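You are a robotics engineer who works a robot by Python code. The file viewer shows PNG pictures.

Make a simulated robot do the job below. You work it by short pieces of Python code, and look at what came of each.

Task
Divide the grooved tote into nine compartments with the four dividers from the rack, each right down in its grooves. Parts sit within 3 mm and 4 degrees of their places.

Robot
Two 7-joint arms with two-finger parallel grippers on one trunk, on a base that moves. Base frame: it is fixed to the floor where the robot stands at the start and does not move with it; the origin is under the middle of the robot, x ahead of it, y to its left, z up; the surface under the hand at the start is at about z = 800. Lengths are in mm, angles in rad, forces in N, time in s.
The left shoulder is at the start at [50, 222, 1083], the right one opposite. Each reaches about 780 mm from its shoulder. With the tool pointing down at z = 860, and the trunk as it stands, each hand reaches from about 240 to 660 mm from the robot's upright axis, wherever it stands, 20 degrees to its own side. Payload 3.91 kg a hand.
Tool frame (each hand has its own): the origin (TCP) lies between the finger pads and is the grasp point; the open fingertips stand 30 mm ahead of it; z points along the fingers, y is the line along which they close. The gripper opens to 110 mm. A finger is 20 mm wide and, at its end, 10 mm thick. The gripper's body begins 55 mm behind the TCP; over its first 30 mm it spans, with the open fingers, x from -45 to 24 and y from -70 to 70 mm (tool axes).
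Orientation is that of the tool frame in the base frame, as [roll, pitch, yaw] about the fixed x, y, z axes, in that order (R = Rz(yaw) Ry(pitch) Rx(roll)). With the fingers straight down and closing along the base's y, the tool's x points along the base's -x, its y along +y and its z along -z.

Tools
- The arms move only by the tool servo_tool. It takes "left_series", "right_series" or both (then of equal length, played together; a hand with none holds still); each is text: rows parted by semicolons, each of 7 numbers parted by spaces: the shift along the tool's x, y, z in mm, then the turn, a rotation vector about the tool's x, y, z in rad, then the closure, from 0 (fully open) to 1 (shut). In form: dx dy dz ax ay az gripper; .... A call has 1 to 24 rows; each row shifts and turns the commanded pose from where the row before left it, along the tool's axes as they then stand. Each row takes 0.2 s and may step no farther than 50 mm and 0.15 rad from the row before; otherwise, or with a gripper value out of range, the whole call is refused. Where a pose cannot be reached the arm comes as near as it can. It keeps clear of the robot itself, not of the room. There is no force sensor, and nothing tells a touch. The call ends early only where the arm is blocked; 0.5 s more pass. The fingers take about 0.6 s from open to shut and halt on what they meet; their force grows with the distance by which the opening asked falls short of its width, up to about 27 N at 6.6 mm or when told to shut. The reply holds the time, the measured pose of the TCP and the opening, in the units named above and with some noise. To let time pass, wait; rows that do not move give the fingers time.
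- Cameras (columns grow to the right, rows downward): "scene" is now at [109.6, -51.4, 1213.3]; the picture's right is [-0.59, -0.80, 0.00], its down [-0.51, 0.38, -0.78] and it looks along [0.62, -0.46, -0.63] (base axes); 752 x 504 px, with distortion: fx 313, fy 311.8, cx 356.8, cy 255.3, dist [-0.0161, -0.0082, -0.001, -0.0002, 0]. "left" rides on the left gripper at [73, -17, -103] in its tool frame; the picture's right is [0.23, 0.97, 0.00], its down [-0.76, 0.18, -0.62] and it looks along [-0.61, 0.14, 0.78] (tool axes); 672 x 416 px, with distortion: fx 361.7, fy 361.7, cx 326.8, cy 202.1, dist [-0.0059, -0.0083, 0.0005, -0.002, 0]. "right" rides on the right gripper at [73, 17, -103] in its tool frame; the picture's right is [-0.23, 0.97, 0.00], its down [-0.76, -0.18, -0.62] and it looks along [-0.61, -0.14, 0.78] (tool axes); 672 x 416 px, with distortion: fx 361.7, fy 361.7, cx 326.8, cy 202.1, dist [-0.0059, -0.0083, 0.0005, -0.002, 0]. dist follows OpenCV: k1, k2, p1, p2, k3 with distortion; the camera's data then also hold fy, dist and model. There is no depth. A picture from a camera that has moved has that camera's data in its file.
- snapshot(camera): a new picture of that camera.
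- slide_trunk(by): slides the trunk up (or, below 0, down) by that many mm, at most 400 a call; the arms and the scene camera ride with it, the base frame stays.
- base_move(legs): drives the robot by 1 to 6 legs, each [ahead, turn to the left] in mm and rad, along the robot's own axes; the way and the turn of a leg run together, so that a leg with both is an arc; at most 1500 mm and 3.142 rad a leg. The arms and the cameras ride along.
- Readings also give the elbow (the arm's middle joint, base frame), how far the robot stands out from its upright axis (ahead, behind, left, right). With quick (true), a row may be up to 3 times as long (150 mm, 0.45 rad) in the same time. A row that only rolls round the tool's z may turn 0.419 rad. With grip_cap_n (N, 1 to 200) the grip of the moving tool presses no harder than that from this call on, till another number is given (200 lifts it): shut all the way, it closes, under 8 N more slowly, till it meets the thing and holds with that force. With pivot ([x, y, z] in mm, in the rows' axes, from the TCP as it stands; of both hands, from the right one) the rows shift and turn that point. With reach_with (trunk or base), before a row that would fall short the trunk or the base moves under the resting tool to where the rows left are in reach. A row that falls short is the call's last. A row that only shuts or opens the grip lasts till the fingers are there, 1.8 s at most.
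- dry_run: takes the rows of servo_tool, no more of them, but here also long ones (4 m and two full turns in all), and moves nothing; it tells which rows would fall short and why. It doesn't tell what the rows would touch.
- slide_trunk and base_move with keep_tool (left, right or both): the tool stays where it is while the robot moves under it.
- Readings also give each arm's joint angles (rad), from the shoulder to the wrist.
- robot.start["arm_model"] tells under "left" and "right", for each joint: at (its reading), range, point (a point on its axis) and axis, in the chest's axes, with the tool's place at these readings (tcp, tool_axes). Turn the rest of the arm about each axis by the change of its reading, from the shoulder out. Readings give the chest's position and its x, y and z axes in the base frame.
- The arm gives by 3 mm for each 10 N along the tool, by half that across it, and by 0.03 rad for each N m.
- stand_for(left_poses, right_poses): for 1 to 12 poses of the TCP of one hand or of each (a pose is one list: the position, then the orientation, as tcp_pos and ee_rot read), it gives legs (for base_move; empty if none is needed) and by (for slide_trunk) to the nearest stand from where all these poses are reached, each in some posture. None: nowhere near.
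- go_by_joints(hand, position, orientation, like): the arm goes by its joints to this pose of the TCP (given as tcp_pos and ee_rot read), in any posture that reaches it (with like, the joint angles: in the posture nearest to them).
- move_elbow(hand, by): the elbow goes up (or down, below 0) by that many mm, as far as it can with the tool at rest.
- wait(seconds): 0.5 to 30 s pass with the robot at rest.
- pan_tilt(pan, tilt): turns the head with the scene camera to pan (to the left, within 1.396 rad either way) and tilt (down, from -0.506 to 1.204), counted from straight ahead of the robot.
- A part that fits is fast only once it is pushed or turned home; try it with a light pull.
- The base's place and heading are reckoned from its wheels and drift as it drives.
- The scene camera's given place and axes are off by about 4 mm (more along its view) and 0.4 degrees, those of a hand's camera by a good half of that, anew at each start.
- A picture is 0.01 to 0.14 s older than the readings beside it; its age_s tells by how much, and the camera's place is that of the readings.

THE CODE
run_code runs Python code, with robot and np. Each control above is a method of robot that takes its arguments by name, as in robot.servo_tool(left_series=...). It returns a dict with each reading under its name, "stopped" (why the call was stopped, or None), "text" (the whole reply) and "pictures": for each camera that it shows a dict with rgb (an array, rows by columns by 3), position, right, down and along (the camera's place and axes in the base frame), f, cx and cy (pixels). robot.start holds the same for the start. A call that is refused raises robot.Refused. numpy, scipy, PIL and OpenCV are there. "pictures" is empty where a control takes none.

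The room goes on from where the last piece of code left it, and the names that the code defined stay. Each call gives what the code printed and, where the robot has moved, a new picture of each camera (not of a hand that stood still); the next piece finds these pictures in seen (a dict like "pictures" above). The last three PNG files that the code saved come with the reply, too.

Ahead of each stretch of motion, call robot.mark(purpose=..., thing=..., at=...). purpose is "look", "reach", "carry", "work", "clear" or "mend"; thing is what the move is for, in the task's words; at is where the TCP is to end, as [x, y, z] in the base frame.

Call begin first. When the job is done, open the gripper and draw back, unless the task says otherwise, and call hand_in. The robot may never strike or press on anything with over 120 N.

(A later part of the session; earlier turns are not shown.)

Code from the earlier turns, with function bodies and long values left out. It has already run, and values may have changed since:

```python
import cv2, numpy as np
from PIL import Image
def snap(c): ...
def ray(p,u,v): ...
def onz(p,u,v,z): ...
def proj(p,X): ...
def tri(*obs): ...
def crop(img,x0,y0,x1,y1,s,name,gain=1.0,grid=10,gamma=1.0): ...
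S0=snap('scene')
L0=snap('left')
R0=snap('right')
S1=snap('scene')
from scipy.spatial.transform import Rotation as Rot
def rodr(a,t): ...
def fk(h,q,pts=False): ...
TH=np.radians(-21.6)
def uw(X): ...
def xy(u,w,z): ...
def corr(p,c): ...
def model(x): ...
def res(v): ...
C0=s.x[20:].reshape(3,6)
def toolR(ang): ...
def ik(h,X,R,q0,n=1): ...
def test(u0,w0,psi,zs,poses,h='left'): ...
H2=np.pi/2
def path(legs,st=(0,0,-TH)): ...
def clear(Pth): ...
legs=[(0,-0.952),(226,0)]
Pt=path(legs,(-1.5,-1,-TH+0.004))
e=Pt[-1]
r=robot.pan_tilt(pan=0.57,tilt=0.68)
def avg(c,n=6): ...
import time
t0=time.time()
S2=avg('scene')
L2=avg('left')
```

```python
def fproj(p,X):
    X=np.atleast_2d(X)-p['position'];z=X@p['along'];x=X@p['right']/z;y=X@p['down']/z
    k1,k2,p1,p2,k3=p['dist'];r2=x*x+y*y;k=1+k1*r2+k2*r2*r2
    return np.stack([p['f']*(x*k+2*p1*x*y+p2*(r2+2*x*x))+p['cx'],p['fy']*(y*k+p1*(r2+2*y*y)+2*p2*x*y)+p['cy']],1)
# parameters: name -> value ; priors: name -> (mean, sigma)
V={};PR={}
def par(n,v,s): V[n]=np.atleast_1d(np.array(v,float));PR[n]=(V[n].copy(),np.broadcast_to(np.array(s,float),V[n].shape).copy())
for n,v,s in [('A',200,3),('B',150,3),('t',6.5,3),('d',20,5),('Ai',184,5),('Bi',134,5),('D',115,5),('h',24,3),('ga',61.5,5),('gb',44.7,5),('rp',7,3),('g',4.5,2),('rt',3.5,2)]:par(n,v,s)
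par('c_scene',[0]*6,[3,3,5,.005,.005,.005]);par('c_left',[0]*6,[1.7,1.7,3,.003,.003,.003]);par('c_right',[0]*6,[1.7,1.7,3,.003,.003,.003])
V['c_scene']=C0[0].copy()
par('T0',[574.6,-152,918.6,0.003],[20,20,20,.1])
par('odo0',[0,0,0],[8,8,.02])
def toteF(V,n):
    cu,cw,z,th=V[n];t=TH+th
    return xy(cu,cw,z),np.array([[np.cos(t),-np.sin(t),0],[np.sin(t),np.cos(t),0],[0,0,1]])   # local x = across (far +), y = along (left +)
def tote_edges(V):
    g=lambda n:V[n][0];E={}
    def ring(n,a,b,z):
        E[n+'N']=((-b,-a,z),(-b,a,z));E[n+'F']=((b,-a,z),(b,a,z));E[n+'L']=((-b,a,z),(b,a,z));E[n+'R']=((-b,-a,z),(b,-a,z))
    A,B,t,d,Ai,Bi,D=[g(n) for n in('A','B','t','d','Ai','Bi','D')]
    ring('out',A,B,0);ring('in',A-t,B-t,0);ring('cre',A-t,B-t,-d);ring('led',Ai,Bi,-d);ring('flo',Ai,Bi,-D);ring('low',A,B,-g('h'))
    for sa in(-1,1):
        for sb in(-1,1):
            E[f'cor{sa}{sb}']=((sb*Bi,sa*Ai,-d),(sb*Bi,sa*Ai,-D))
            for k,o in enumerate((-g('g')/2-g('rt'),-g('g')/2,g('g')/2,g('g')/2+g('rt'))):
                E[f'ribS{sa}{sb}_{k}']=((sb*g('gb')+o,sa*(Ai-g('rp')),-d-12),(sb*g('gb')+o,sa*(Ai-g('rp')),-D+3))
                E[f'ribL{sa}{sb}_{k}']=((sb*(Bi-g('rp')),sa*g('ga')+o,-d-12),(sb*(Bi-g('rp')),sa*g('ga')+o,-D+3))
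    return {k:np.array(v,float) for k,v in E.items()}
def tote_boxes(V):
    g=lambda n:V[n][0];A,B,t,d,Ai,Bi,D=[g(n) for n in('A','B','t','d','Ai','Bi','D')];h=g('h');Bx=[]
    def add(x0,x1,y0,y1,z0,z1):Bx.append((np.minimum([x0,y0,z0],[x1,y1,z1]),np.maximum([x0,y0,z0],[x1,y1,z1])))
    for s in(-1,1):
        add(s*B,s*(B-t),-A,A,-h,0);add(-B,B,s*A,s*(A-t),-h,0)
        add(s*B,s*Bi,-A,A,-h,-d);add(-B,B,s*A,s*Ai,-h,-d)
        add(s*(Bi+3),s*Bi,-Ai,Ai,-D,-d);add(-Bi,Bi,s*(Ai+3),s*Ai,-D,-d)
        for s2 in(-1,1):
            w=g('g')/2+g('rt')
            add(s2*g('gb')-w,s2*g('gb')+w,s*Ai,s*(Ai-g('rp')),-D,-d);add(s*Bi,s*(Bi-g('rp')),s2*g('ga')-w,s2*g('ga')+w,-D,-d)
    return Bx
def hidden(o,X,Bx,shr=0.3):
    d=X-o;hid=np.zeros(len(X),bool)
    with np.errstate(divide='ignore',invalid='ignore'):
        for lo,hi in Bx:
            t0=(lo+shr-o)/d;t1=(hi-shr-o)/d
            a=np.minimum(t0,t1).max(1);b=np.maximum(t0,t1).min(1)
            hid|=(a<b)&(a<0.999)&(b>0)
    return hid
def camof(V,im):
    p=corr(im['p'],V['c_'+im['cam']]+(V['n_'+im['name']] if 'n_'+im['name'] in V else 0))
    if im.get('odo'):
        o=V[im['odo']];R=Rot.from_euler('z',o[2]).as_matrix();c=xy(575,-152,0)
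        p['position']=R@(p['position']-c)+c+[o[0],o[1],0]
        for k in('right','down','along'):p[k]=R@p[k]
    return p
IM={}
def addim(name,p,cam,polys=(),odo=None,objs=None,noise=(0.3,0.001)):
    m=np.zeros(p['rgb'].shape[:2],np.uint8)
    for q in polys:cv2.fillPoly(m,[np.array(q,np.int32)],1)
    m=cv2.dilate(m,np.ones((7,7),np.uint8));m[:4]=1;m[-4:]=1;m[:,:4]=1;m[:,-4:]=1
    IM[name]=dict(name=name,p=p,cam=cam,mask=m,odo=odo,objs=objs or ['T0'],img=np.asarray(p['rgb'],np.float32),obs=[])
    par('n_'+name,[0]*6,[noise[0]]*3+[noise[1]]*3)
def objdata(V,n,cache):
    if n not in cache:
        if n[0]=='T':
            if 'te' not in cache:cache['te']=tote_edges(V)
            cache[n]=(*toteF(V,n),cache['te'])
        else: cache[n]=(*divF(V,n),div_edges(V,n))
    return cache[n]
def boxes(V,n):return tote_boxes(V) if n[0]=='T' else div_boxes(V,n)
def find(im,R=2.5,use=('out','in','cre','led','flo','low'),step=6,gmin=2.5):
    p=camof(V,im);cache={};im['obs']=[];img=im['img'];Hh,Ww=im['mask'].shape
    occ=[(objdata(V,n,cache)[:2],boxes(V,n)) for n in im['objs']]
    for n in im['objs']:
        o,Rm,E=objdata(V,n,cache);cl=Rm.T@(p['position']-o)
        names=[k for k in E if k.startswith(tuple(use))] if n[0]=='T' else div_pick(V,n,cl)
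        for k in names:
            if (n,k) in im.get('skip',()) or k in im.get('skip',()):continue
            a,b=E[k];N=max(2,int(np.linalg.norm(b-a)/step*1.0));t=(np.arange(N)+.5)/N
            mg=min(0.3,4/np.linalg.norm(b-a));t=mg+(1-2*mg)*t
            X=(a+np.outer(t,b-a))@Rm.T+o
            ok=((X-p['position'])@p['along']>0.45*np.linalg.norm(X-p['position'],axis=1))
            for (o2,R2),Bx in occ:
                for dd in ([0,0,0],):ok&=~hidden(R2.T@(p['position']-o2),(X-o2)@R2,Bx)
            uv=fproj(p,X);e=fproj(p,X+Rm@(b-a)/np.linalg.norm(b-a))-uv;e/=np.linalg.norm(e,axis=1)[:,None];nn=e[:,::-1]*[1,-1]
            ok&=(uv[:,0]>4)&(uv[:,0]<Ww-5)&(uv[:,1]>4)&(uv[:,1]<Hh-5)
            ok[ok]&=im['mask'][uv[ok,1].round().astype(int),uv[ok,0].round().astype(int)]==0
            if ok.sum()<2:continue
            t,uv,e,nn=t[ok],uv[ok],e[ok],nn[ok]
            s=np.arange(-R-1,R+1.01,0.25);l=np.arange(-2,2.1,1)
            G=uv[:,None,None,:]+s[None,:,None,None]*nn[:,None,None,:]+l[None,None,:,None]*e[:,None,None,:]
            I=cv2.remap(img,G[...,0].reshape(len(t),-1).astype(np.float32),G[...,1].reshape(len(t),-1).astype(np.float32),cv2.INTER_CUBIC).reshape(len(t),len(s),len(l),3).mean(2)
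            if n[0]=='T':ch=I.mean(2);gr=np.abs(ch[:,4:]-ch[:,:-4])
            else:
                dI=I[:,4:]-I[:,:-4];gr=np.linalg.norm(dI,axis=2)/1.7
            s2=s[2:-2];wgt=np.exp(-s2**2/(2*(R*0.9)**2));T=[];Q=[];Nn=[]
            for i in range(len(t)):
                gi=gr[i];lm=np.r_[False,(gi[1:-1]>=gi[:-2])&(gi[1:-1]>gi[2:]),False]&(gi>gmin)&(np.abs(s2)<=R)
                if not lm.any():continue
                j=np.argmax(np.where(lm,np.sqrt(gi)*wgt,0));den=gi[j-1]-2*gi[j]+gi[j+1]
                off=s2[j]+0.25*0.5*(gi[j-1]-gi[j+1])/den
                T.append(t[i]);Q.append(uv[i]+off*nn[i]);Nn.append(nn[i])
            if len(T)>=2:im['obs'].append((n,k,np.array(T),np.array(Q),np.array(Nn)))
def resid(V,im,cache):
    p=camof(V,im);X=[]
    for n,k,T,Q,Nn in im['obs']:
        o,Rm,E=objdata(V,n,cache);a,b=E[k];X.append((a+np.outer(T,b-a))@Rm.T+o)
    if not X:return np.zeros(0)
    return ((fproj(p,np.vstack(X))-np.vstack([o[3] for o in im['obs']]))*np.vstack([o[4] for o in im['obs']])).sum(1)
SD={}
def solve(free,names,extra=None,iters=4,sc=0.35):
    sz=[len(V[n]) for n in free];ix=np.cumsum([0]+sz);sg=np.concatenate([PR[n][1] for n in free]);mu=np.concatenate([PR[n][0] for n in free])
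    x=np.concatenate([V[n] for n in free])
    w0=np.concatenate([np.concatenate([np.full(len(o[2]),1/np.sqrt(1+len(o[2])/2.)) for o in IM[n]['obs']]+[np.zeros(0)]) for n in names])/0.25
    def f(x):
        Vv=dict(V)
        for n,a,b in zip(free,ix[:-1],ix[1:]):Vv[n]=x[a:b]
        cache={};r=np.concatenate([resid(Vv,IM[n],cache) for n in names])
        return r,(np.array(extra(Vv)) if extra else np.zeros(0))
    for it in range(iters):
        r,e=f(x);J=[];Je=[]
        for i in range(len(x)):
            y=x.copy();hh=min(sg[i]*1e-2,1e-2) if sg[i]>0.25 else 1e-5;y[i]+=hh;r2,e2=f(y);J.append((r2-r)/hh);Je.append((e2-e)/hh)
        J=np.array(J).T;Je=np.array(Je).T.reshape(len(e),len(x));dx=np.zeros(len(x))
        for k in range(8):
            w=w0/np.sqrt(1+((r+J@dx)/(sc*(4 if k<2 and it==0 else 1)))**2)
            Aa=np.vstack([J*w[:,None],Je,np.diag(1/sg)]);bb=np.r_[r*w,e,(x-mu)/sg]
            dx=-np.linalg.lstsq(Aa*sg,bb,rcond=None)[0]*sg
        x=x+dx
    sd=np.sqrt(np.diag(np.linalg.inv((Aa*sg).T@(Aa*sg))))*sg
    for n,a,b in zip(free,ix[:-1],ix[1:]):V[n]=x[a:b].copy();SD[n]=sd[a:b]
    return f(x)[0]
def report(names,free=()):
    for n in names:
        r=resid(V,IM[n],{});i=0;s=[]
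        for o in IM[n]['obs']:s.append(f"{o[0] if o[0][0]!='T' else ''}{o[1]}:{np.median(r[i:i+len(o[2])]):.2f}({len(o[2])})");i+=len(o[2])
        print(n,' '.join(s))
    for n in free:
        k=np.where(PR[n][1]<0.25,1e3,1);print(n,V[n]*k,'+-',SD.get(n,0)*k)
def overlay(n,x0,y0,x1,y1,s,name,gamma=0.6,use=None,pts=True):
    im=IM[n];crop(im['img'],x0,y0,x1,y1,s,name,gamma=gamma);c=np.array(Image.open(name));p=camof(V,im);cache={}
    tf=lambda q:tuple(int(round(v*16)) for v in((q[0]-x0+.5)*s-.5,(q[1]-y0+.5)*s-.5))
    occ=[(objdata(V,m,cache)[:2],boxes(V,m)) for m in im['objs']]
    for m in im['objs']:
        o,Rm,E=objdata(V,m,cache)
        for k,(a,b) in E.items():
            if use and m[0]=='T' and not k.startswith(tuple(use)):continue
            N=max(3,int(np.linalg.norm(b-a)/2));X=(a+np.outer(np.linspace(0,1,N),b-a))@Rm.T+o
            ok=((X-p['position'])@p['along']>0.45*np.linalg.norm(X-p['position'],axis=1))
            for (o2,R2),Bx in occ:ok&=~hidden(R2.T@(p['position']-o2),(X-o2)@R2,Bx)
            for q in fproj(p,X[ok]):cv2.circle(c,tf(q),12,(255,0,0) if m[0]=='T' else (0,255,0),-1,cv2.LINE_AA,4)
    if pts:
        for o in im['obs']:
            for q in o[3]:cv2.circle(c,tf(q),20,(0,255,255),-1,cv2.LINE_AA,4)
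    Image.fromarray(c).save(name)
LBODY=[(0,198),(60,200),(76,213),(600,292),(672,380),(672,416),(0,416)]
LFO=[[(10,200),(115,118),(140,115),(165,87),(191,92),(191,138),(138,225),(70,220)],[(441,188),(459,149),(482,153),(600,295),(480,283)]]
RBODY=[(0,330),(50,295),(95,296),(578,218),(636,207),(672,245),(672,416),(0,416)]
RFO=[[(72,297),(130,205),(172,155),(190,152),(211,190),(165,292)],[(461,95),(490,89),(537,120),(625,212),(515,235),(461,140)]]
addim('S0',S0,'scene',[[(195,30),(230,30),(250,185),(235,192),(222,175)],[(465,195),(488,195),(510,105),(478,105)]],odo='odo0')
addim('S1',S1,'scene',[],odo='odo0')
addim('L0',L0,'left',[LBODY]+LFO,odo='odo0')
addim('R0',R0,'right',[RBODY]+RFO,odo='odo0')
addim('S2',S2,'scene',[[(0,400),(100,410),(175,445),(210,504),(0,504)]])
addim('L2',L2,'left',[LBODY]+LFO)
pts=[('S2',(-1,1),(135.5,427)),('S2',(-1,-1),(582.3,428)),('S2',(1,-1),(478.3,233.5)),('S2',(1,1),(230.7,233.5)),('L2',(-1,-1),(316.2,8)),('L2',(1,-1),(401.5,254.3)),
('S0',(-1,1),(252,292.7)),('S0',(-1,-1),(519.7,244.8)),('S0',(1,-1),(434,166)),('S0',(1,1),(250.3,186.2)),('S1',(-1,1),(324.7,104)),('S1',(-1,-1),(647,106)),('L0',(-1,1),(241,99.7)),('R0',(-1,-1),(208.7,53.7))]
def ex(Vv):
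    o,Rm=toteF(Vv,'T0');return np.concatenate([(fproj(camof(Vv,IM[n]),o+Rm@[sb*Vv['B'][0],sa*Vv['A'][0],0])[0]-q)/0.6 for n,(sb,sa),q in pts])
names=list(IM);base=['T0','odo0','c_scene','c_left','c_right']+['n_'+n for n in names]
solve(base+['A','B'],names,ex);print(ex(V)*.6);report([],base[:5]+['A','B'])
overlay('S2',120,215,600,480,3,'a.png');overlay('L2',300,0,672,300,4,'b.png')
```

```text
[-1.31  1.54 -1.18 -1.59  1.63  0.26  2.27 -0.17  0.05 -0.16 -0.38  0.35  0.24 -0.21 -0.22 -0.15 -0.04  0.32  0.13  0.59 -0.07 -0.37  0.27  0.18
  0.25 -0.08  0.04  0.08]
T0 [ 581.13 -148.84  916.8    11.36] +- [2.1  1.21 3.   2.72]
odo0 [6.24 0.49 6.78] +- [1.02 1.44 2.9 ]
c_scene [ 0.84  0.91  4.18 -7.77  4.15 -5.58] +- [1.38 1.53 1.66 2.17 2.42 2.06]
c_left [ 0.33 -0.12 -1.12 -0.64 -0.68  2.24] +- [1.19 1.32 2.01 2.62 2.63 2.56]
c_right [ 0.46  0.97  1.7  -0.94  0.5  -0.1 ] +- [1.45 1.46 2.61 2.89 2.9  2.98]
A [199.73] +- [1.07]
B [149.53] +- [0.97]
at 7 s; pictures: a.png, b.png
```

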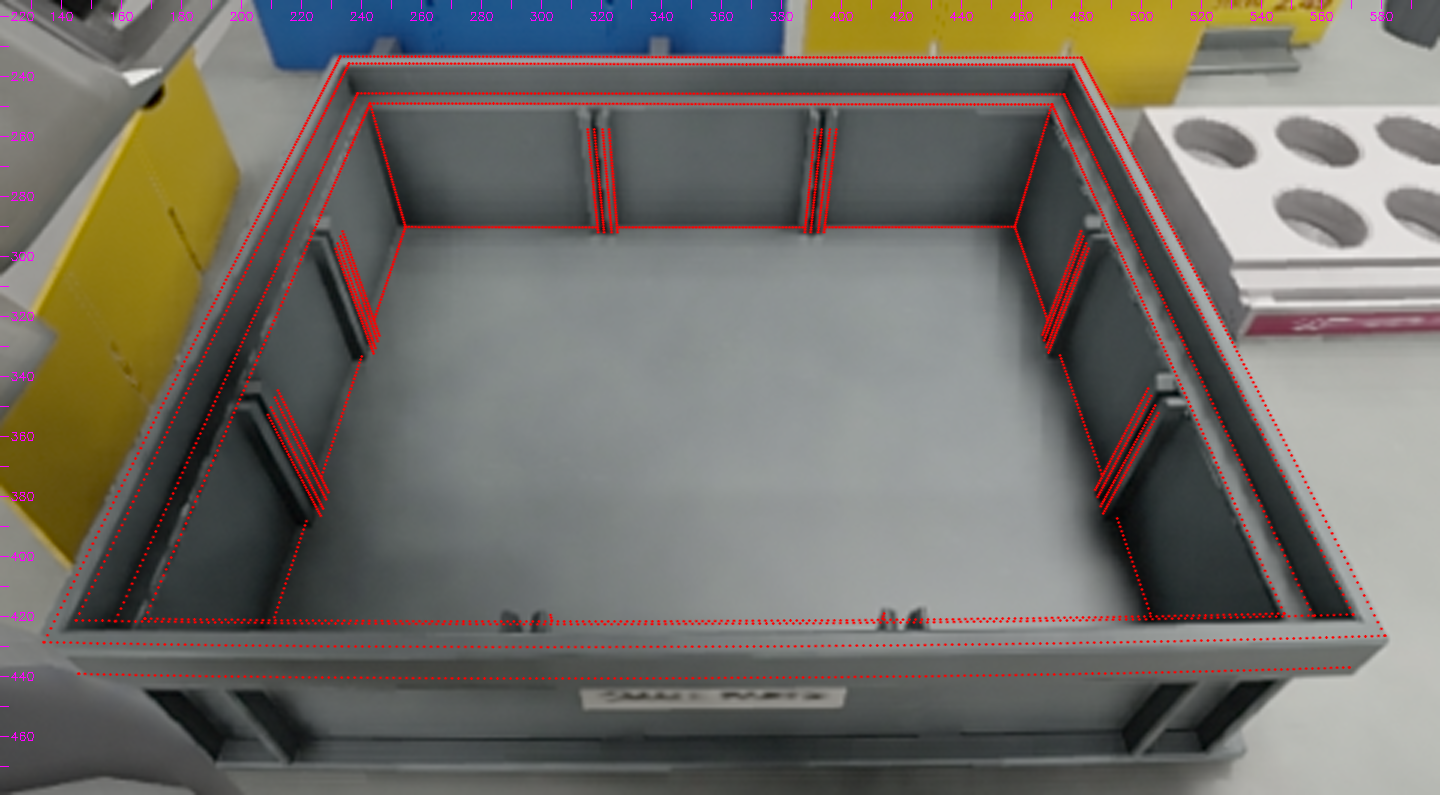

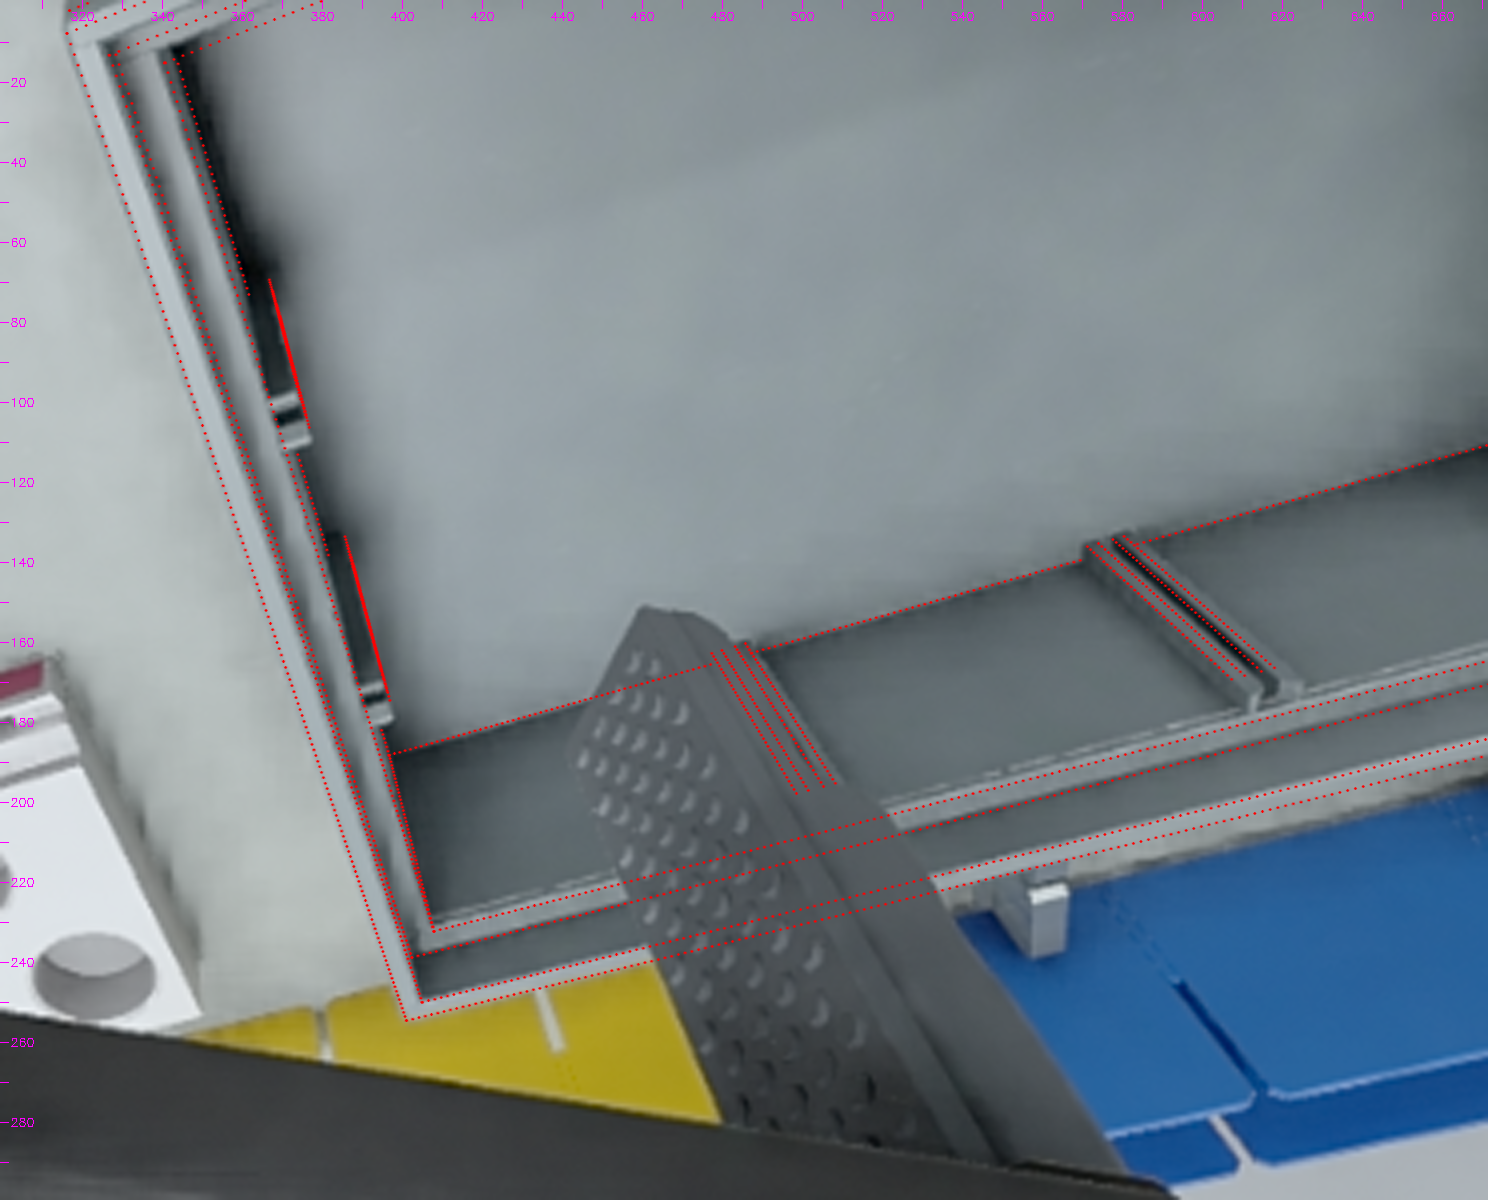

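```python
for n in ('S0','S1','S2'):PR['n_'+n]=(np.zeros(6),np.array([1.5]*3+[.004]*3))
solve(base+['A','B'],names,ex);print(ex(V)*.6)
shape=['A','B','t','d','Ai','Bi','D','h']
for R_,use in((2.0,('out','in')),(2.0,('out','in','cre','flo','low','cor')),(1.5,('out','in','cre','flo','low','cor'))):
    for n in names:find(IM[n],R=R_,use=use)
    solve(base+shape,names,iters=2)
report(names,base+shape)
overlay('S2',120,215,600,480,3,'a.png');overlay('L2',300,0,672,300,4,'b.png');overlay('R0',190,0,672,290,3,'c.png')
```

```text
[-1.27  1.5  -1.1  -1.52  1.71  0.4   2.22 -0.34  0.06 -0.09 -0.19  0.23  0.04 -0.25 -0.07 -0.15  0.1   0.17  0.02  0.39 -0.02 -0.06  0.07  0.09
  0.11 -0.08  0.03  0.07]
S0 outN:-0.13(66) outF:0.51(66) outL:0.02(49) outR:0.10(44) inN:-0.03(62) inF:-0.10(64) inL:0.14(47) inR:-0.03(44) creF:-0.16(64) creL:-0.18(35) creR:0.07(44) floF:0.04(56) floR:0.01(23) lowN:0.09(66) cor-11:0.27(13) cor11:0.13(9)
S1 outN:-0.01(66) outL:0.33(37) outR:0.22(40) inN:0.18(64) inL:0.36(36) inR:-0.17(38) creL:-0.31(39) creR:0.01(41) floF:0.03(55) floR:-0.01(15) lowN:-0.27(66) cor-11:0.09(14) cor1-1:0.31(13) cor11:-0.23(6)
L0 outN:-0.02(23) outL:0.64(31) inN:-0.58(23) inL:0.01(30) creL:-0.33(32) floF:0.11(11) floL:0.07(2) lowN:0.48(21) cor1-1:0.06(9)
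R0 outN:0.08(54) outL:-1.09(5) outR:0.14(39) inN:-0.66(49) inL:0.07(7) inR:-0.12(37) creL:0.07(11) creR:-0.44(40) floF:-0.05(28) floL:-0.12(6) floR:0.20(26) lowN:0.24(60) cor-11:-0.18(10)
S2 outN:0.02(62) outF:0.22(66) outL:-0.03(43) outR:0.08(50) inN:0.16(64) inF:-0.12(64) inL:0.17(47) inR:-0.02(47) creF:0.01(64) creL:-0.23(40) creR:0.11(46) floF:0.11(57) floL:0.06(25) floR:-0.13(23) lowN:-0.15(51) cor-11:0.09(5) cor11:0.08(15)
L2 outF:0.25(34) outR:-0.02(50) inN:0.05(2) inF:-0.07(33) inR:0.03(47) creF:0.01(35) creR:1.13(37) floF:-0.15(45) floR:-0.21(22) cor-11:-0.50(15)
T0 [ 578.03 -148.27  917.59   14.17] +- [2.08 1.54 2.36 2.44]
odo0 [ 4.54  2.67 12.79] +- [1.16 1.69 2.09]
c_scene [ 0.63  2.29  3.28 -4.2   4.55 -3.98] +- [1.41 1.39 1.72 2.27 2.49 2.44]
c_left [-0.21 -0.17 -1.64  0.87  1.26  1.85] +- [1.09 1.24 1.78 2.   1.73 1.71]
c_right [ 0.37  0.49  0.16 -2.44  0.79 -0.26] +- [1.44 1.22 1.82 1.77 2.05 1.89]
n_S0 [-0.23 -0.07  0.23 -1.16  1.01 -0.28] +- [1.15 1.03 1.06 2.28 2.49 2.3 ]
n_S1 [ 0.19  0.27 -0.36 -0.82  0.24 -0.26] +- [1.09 1.06 1.04 2.26 2.41 2.36]
n_L0 [-0.   -0.01 -0.    0.36  0.09  0.12] +- [0.3  0.3  0.3  0.92 0.96 0.95]
n_R0 [ 0.01  0.02  0.   -0.27  0.09 -0.03] +- [0.3  0.3  0.3  0.96 0.97 0.97]
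n_S2 [ 0.2   0.38  0.43 -0.71  1.66 -2.  ] +- [1.25 1.1  1.1  2.3  2.59 2.44]
n_L2 [-0.    0.   -0.01 -0.26  0.05  0.08] +- [0.3  0.3  0.3  0.93 0.96 0.96]
A [200.61] +- [1.01]
B [150.52] +- [0.8]
t [6.98] +- [0.1]
d [20.58] +- [0.19]
Ai [184.73] +- [0.95]
Bi [135.02] +- [0.84]
D [113.51] +- [0.69]
h [24.14] +- [0.29]
at 7 s; pictures: a.png, b.png, c.png
```

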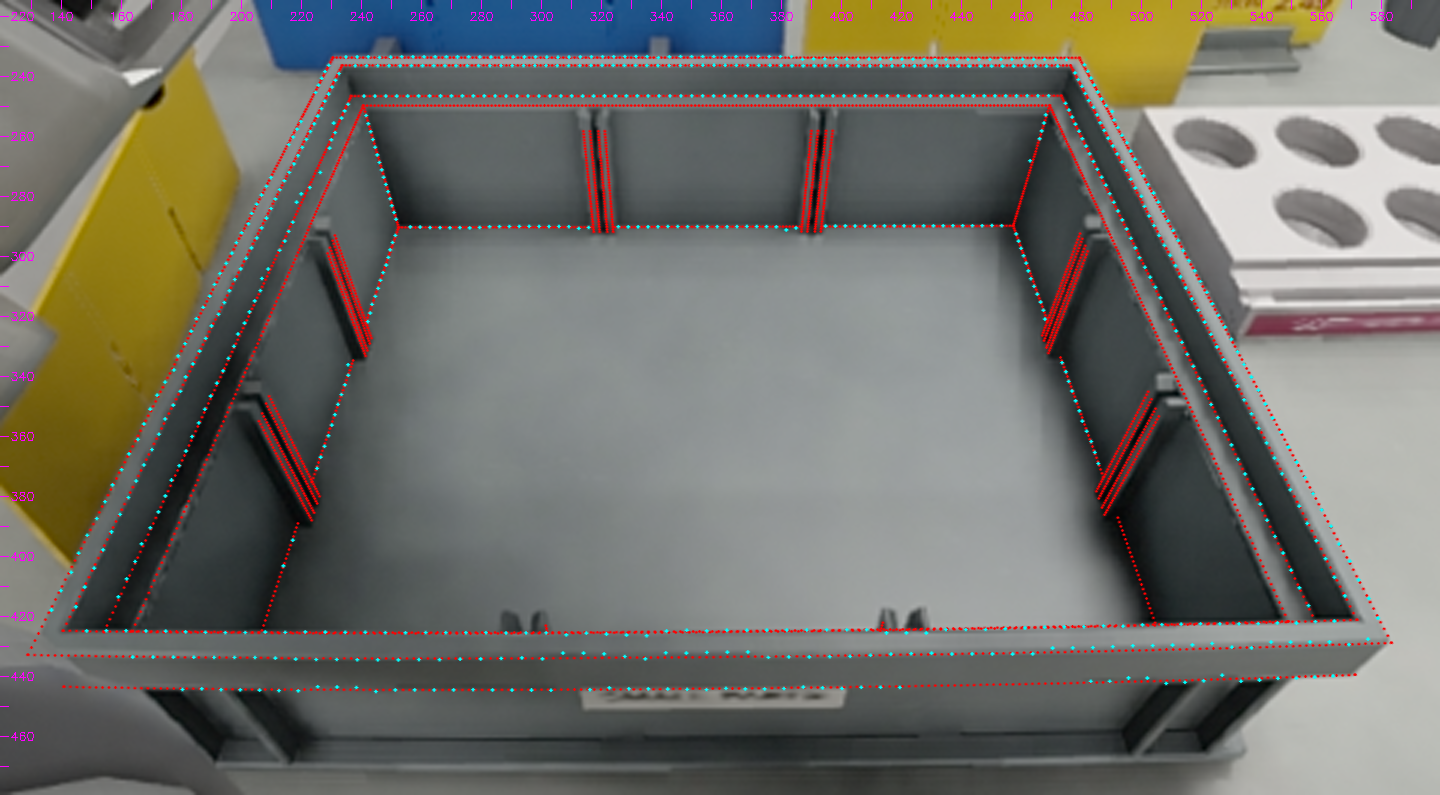

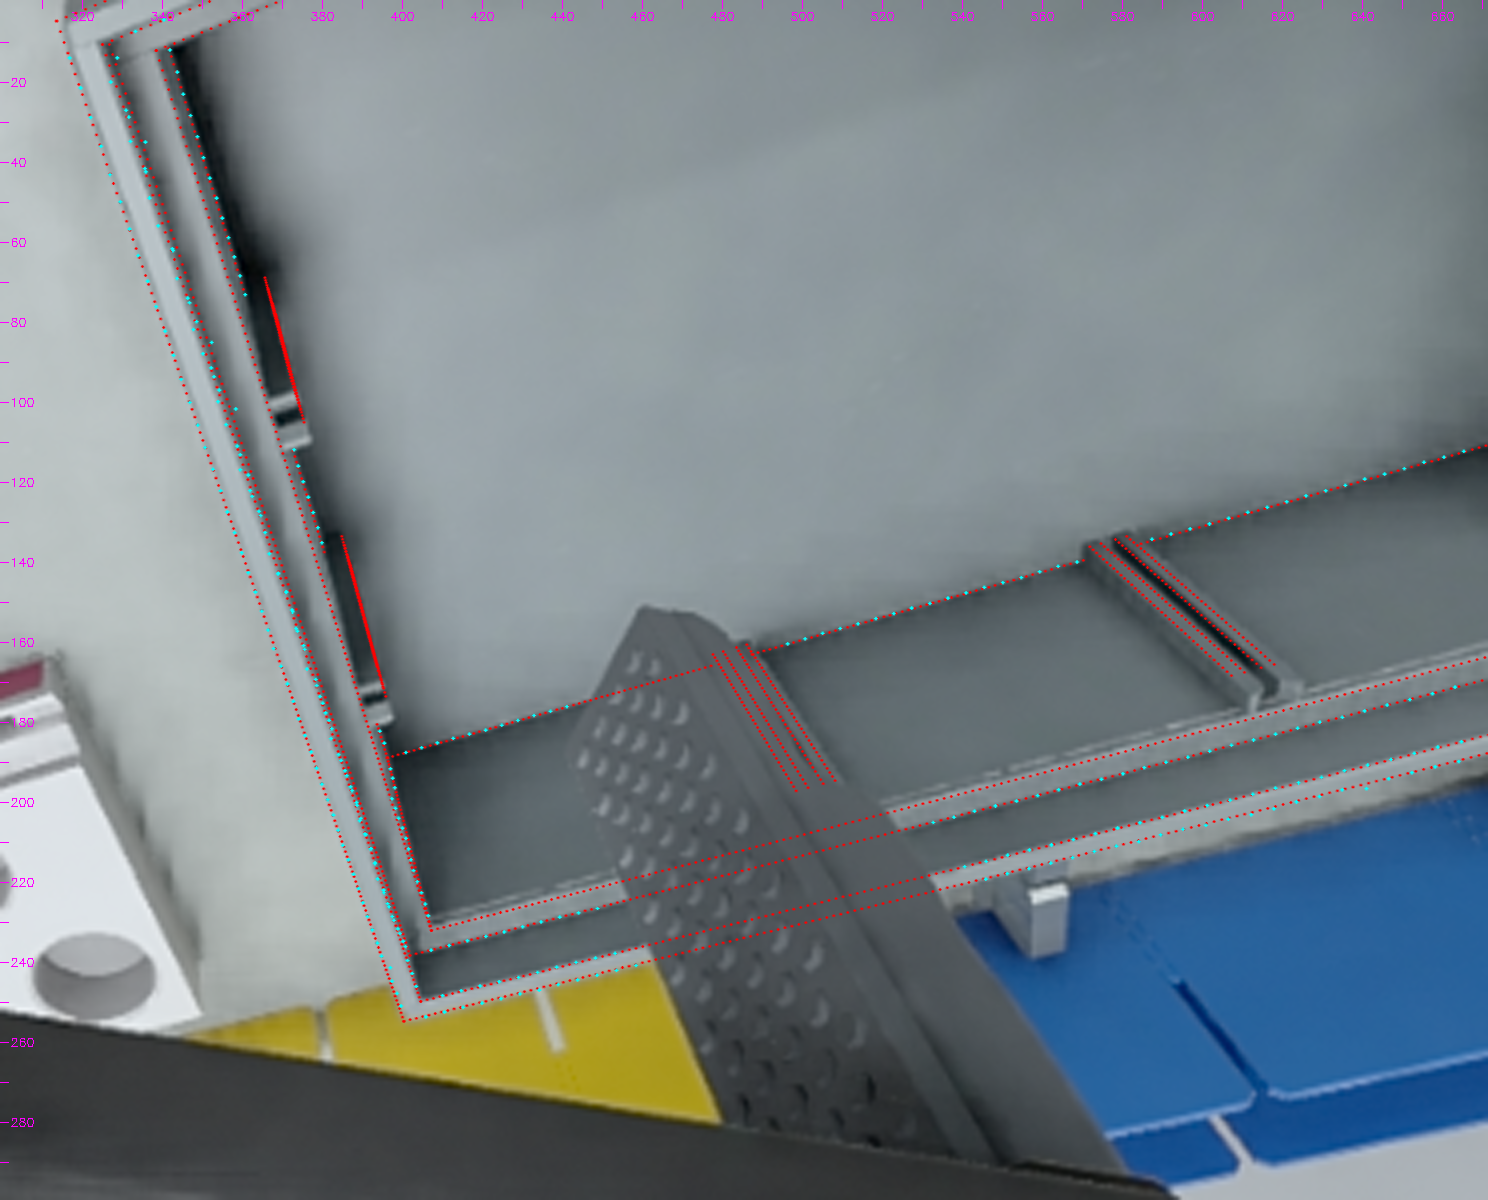

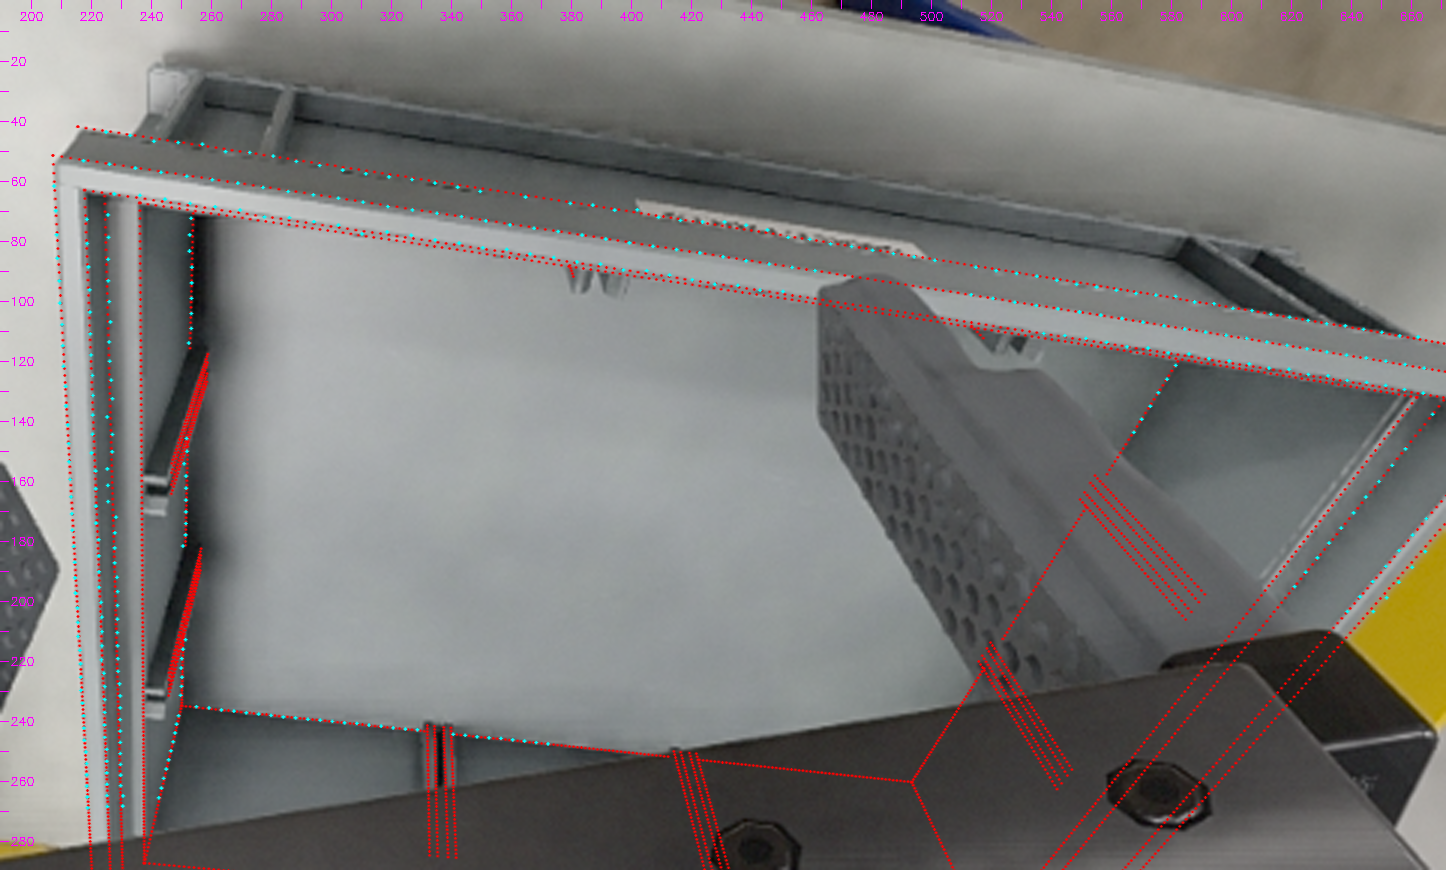

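```python
for n in ('S0','S1','S2'):PR['n_'+n]=(np.zeros(6),np.array([.5]*3+[.0015]*3))
for n,v,s in [('Lb',183.5,3),('Ly',133.5,3),('e',8,3),('eh',16,4),('Hd',110.5,3),('tk',3.5,1.5),('sb',61.5,3),('sy',45,3),('sw',4.5,2),('sdep',56,5)]:par(n,v,s)
TOOL={}   # divider name -> (X,R) of the tool if the pose is given in the tool frame
def divF(V,n):
    v=V[n]
    if n in TOOL:
        X,R=TOOL[n];g=V[n];Rl=Rot.from_rotvec(g[3:6]).as_matrix()@np.diag([1,-1,-1.]);return X+R@g[:3],R@Rl
    Rm=Rot.from_euler('z',TH+v[5]).as_matrix()@Rot.from_euler('xy',v[3:5]).as_matrix()
    return xy(*v[:3]),Rm
def outline(V,n):
    g=lambda k:V[k][0];blue=n[0]=='b';L=g('Lb' if blue else 'Ly');s=g('sb' if blue else 'sy');w=g('sw')/2;H=g('Hd');e=g('e');eh=g('eh');sd=g('sdep');O={}
    for q,nm in((1,'P'),(-1,'M')):
        O['side'+nm]=((q*L,-eh-3),(q*L,-H+7),(q,0));O['ear'+nm]=((q*(L+e),-1),(q*(L+e),-eh+1),(q,0));O['earb'+nm]=((q*(L+1),-eh),(q*(L+e),-eh),(0,-1))
        O['top'+nm]=((q*(s+7),0),(q*(L+e-1),0),(0,1));O['bot'+nm]=((q*(s+7),-H),(q*(L-7),-H),(0,-1))
        z0,z1=(-6,-sd+3) if blue else(-H+6,-H+sd-3)
        O['slo'+nm]=((q*(s+w),z0),(q*(s+w),z1),(-q,0));O['sli'+nm]=((q*(s-w),z0),(q*(s-w),z1),(q,0))
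    O['topC']=((-s+7,0),(s-7,0),(0,1));O['botC']=((-s+7,-H),(s-7,-H),(0,-1))
    return O
def div_edges(V,n):
    t=V['tk'][0]/2;E={}
    for k,(a,b,m) in outline(V,n).items():
        for sg,nm in((1,'+'),(-1,'-')):E[k+nm]=np.array([(a[0],sg*t,a[1]),(b[0],sg*t,b[1])])
    return E
def div_pick(V,n,cl):
    out=[]
    for k,(a,b,m) in outline(V,n).items():
        if k.startswith(('sl','earb')) and not PICKSLOT:continue
        vis=(cl[0]-a[0])*m[0]+(cl[2]-a[1])*m[1]>0;near=cl[1]>0
        out.append(k+('+' if near!=vis else '-'))
    return out
PICKSLOT=False
def div_boxes(V,n):
    g=lambda k:V[k][0];L=g('Lb' if n[0]=='b' else 'Ly');t=g('tk')/2
    return [(np.array([-L,-t,-g('Hd')]),np.array([L,t,0])),(np.array([-L-g('e'),-t,-g('eh')]),np.array([L+g('e'),t,0]))]
sgd=[15,15,10,.01,.003,.05]
par('b1',[876,-17,913,0,0,H2+.014],sgd);par('b2',[917,-17,913,0,0,H2+.014],sgd);par('y1',[628,136,908,0,0,.14],sgd);par('y2',[840,-345,908,0,0,H2+.014],sgd)
crop(S2['rgb'],190,170,400,245,7,'a.png',gamma=0.7)
crop(S2['rgb'],95,220,215,420,6,'b.png',gamma=0.7)
```

```text
at 7 s; pictures: a.png, b.png
```

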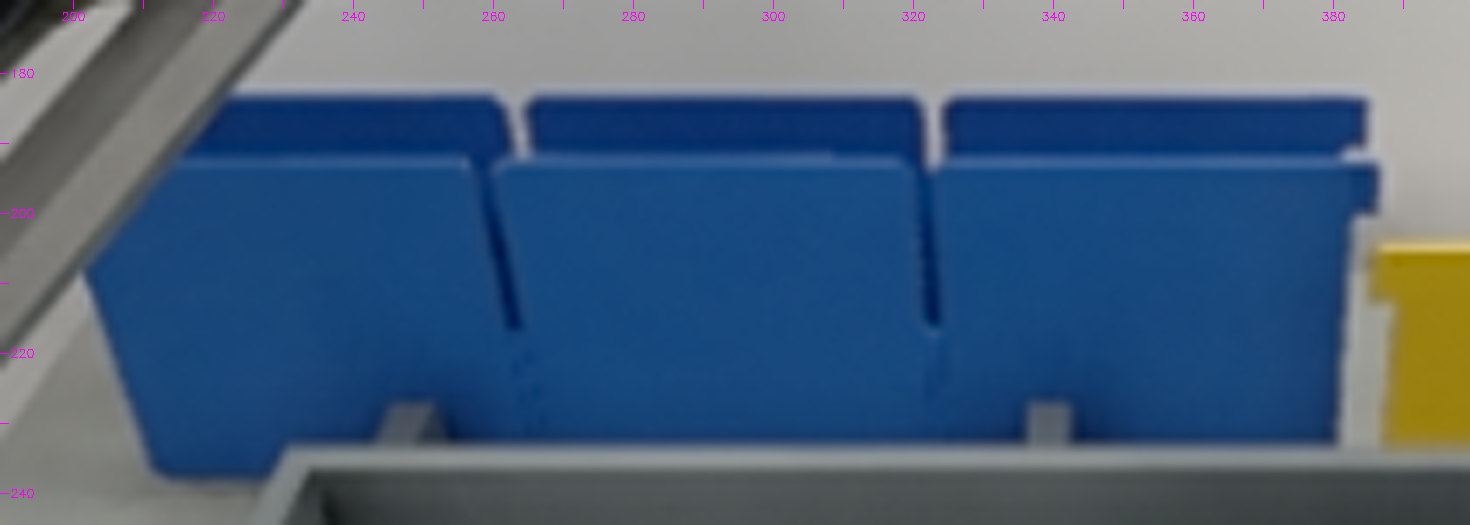

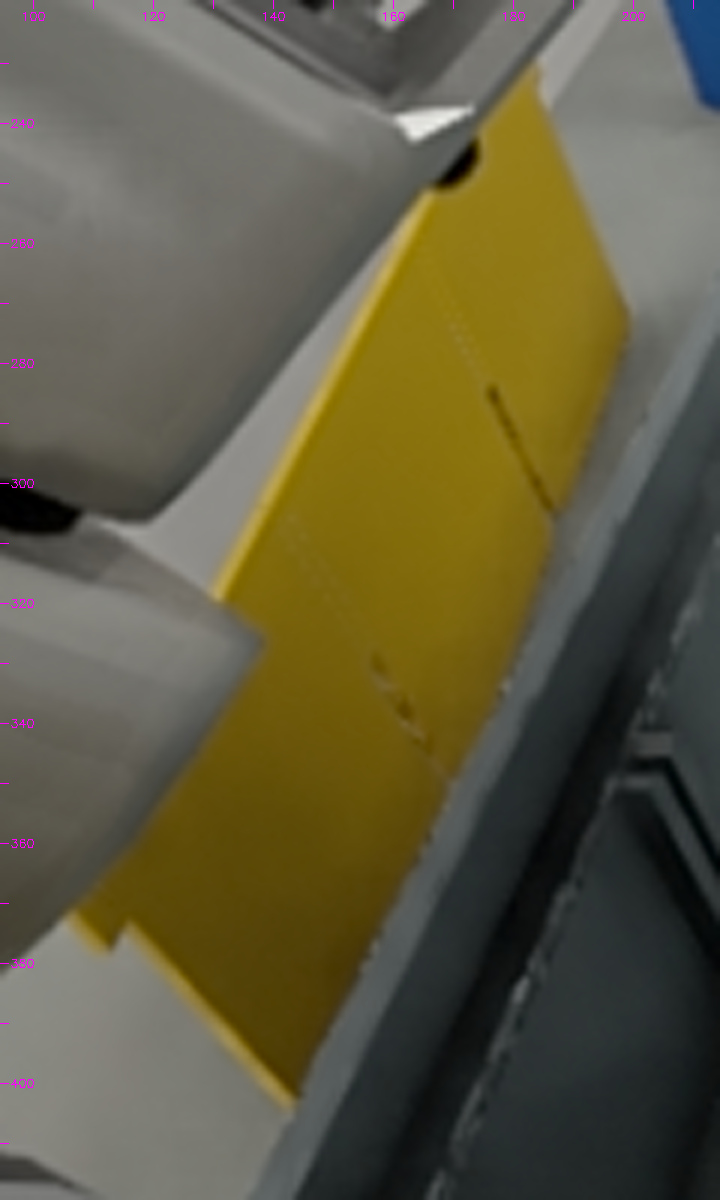

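```python
def addmask(n,polys):
    m=np.zeros_like(IM[n]['mask'])
    for q in polys:cv2.fillPoly(m,[np.array(q,np.int32)],1)
    IM[n]['mask']|=cv2.dilate(m,np.ones((5,5),np.uint8))
addmask('S2',[[(0,0),(380,0),(300,75),(240,165),(175,250),(120,306),(139,327),(105,375),(0,410)],[(495,250),(660,250),(660,330),(530,330)]])
addmask('S0',[[(452,180),(470,150),(550,200),(500,225)],[(243,190),(252,190),(252,228),(243,228)]])
addmask('L2',[[(180,160),(320,160),(352,255),(180,255)],[(545,210),(568,210),(568,240),(545,240)]])
for n in('S0','S2','L2'):IM[n]['objs']=['T0','b1','b2','y1','y2']
IM['S1']['objs']=['T0','y1','b1'];IM['L0']['objs']=['T0','y1'];IM['L2']['objs']=['T0','b1','b2','y2']
def dp(Vv,n,x,z,y=0):o,Rm=divF(Vv,n);return o+Rm@[x,y,z]
def ex2(Vv):
    g=lambda k:Vv[k][0];Lb,Ly,e,H,sb,sy,eh,sd=[g(k) for k in('Lb','Ly','e','Hd','sb','sy','eh','sdep')]
    Lp=[('S0','b1',Lb+e,0,197,165.3),('S0','b1',-Lb-e,0,359,150),('S0','b2',Lb+e,0,199,158.5),('S0','b2',-Lb-e,0,354.7,144.3),('S2','b1',-Lb-e,0,386.5,192.5),('S2','b2',-Lb-e,0,384.8,183.7),
    ('S2','b1',sb,0,258.3,192.3),('S2','b1',-sb,0,321,192.3),('S2','b2',sb,0,262.8,183.6),('S2','b2',-sb,0,322.7,183.6),('S2','b1',sb,-sd,263,216.5),('S2','b1',-sb,-sd,322.8,216),('S2','b1',Lb,-H,211.3,237.6),('S0','b1',Lb,-H,213.7,206.7),('S1','b1',Lb,-H,284.2,8.7),
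    ('L2','b1',-sb,0,615,274),('L2','b2',-sb,0,613,291),('L2','b1',-sb,-sd,594,245),('S2','b1',-Lb-e,-eh,386.4,200),
    ('S0','y2',Ly+e,0,360.5,158.3),('S0','y2',-Ly-e,0,463.5,148),('S2','y2',Ly+e,0,385.7,205),('S2','y2',-Ly-e,0,531,205),('L2','y2',sy,-H+sd,439,262),('L2','y2',-sy,-H,379.5,250),('S2','y2',sy,-H+sd,430.7,228.7),('S2','y2',-sy,-H+sd,475,228.7),
    ('S0','y1',-Ly-e,0,204.5,274),('S1','y1',-Ly-e,0,276.3,77.3),('L0','y1',-Ly-e,0,271,176),('S0','y1',Ly+e,0,200.4,187),('S2','y1',-Ly-e,-eh,112,378),('S2','y1',sy,-H,187,305),('S2','y1',Ly,-H,200,273),('S2','y1',sy,-H+sd,176,284)]
    r=[(fproj(camof(Vv,IM[i]),dp(Vv,n,x,z))[0]-[a,b])/0.8 for i,n,x,z,a,b in Lp]
    return np.r_[np.concatenate(r),(Vv['y1'][2]-Vv['y2'][2])/.3,(Vv['b1'][2]-Vv['b2'][2])/.3]
dv=['b1','b2','y1','y2'];dshape=['Lb','Ly','e','eh','Hd','sb','sy','sdep']
solve(dv+dshape,names,ex2,iters=3);print(ex2(V)*.8)
for R_ in(1.8,1.3):
    for n in names:find(IM[n],R=R_,use=('out','in','cre','flo','low','cor'))
    solve(base+shape+dv+dshape+['tk'],names,ex2,iters=2)
report(names,base[:5]+shape+dv+dshape+['tk'])
overlay('S2',95,170,560,420,3,'a.png');overlay('L2',330,190,672,310,4,'b.png');overlay('S0',185,135,475,330,5,'c.png')
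```

```text
[-0.19  0.19 -0.17 -0.15 -0.18  0.17  0.08  0.13  0.26  0.34  0.18  0.18 -0.09  0.44  0.07  0.46 -0.22 -0.13 -0.35  0.03  0.16 -0.08 -0.1   0.39
  0.29  0.34 -0.08  0.21  0.33 -0.69  0.97  0.22 -0.28  0.3  -0.7   0.48 -0.18 -0.18 -0.17  0.13 -0.08  0.17 -0.53  0.26  0.16  0.3   0.41  0.05
 -0.48  0.92  0.05  0.27  0.29  0.17  0.42 -0.36  0.24 -0.61  0.66  0.55  0.21  0.01  0.17  0.04  0.25  1.67 -0.25 -0.63 -0.09  0.24 -0.02 -0.01]
S0 outN:-0.14(66) outF:0.57(66) outL:0.04(24) outR:0.29(19) inN:-0.04(61) inF:-0.08(64) inL:0.10(38) inR:-0.04(44) creF:-0.14(64) creL:-0.15(31) creR:0.06(44) floF:0.06(56) floR:0.01(23) lowN:0.10(66) cor-11:0.29(13) cor11:0.16(9) b1sideP+:0.06(13) b1earP+:0.25(2) b1topP-:0.62(6) b1botP+:-0.19(10) b1sideM+:-0.01(8) b1earM+:-0.27(2) b1topM-:-0.12(20) b1topC-:0.39(18) b2earP+:-0.14(2) b2topP-:-0.11(5) b2earM+:0.00(2) b2topM-:-0.03(20) b2topC-:-0.08(18) y1sideP-:0.04(13) y1earP-:0.72(2) y1topP+:0.07(14) y1botP-:0.05(12) y1sideM+:0.05(13) y1earM+:-0.10(2) y1topM+:-0.01(14) y1botM-:-0.05(12) y1topC+:0.03(12) y1botC-:0.11(12) y2sideP-:-0.03(3) y2earP-:0.07(2) y2topP-:0.03(14) y2sideM+:-0.40(3) y2earM+:0.08(2) y2topM-:0.16(14) y2topC-:-0.21(12)
S1 outN:0.01(66) outL:0.24(37) outR:0.20(40) inN:0.18(64) inL:0.10(36) inR:-0.18(38) creL:-0.31(34) creR:0.03(41) floF:0.11(55) floR:-0.01(16) lowN:-0.27(66) cor-11:0.12(13) cor1-1:0.39(13) cor11:-0.16(6) y1sideP-:0.00(9) y1botP-:0.08(12) y1sideM+:-0.04(13) y1earM+:-0.04(2) y1topM+:0.01(14) y1botM-:0.01(12) y1topC+:0.14(12) y1botC-:0.02(12) b1botP+:-0.09(14)
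L0 outN:-0.00(23) outL:0.63(31) inN:-0.58(23) inL:-0.01(30) creL:-0.32(32) floF:0.11(11) floL:0.09(2) lowN:0.44(22) cor1-1:0.07(9) y1botP-:0.05(2) y1sideM+:0.04(13) y1earM+:-0.05(2) y1topM+:0.08(14) y1botM-:0.03(12) y1botC-:0.03(12)
R0 outN:0.09(54) outL:-1.11(4) outR:0.14(38) inN:-0.65(49) inL:0.05(6) inR:-0.11(37) creL:0.04(11) creR:-0.48(38) floF:-0.06(27) floL:-0.09(6) floR:0.23(25) lowN:0.25(59) cor-11:-0.21(10)
S2 outN:-0.16(56) outF:0.20(66) outL:0.08(43) outR:0.10(36) inN:0.25(64) inF:-0.16(64) inL:0.24(47) inR:-0.01(47) creF:-0.01(64) creL:-0.10(38) creR:0.13(46) floF:0.10(57) floL:0.11(27) floR:-0.13(23) lowN:-0.10(52) cor-11:0.07(5) cor11:0.11(15) b1sideP+:-0.21(7) b1topP-:0.01(10) b1botP+:-0.12(5) b1sideM+:-0.04(13) b1earM+:0.01(2) b1topM-:-0.06(20) b1topC-:0.27(18) b2topP-:0.08(10) b2earM+:0.09(2) b2topM-:0.04(20) b2topC-:-0.15(18) y1sideP-:0.18(12) y1botP-:-0.11(12) y1sideM+:0.13(11) y1topC+:-0.19(6) y1botC-:0.04(10) y2sideP-:-0.10(8) y2earP-:0.21(2) y2topP-:-0.08(14) y2sideM+:-0.18(12) y2earM+:0.14(2) y2topM-:0.06(14) y2botM+:-0.37(2) y2topC-:-0.09(12)
L2 outF:0.27(29) outR:-0.01(50) inN:0.07(2) inF:-0.07(27) inR:-0.03(47) creF:-0.02(35) creR:1.10(32) floF:-0.22(45) floR:-0.21(22) cor-11:-0.46(14) b1topM-:0.02(3) b1topC-:0.05(9) b1botC+:-0.00(18) b2topC-:0.12(11) y2botM+:0.07(2) y2botC+:0.12(4)
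T0 [ 578.43 -147.78  916.44   14.33] +- [1.43 0.99 1.74 2.03]
odo0 [ 4.41  3.34 12.37] +- [0.78 1.09 1.45]
c_scene [ 0.61  3.37  3.92 -4.15  4.99 -5.09] +- [0.85 0.94 1.07 1.22 1.57 1.54]
c_left [ 0.1  -0.23 -1.55  1.22  1.11  1.53] +- [0.81 1.04 1.28 1.67 1.47 1.54]
c_right [ 0.03  0.21  0.73 -2.7   0.8  -0.84] +- [1.29 1.1  1.35 1.74 1.97 1.73]
A [200.97] +- [0.74]
B [150.9] +- [0.6]
t [7.] +- [0.09]
d [20.61] +- [0.17]
Ai [185.05] +- [0.7]
Bi [135.31] +- [0.67]
D [113.66] +- [0.54]
h [24.15] +- [0.28]
b1 [ 869.48  -15.69  915.9    12.95    1.13 1584.92] +- [2.63 1.62 1.86 6.82 2.11 4.88]
b2 [ 907.33  -14.94  915.77   -0.05    0.69 1581.07] +- [2.84 1.7  1.87 9.99 2.69 7.36]
y1 [629.35 138.23 906.16  -0.34  -1.25 141.99] +- [1.75 1.7  1.83 2.44 2.33 2.38]
y2 [ 839.15 -342.44  906.02   -8.51    0.17 1588.89] +- [2.57 1.43 1.84 6.47 2.46 5.55]
Lb [183.64] +- [0.76]
Ly [134.17] +- [0.63]
e [6.82] +- [0.25]
eh [16.21] +- [1.03]
Hd [109.54] +- [0.63]
sb [61.51] +- [0.57]
sy [45.71] +- [0.64]
sdep [55.49] +- [0.72]
tk [3.13] +- [0.29]
at 7 s; pictures: a.png, b.png, c.png
```

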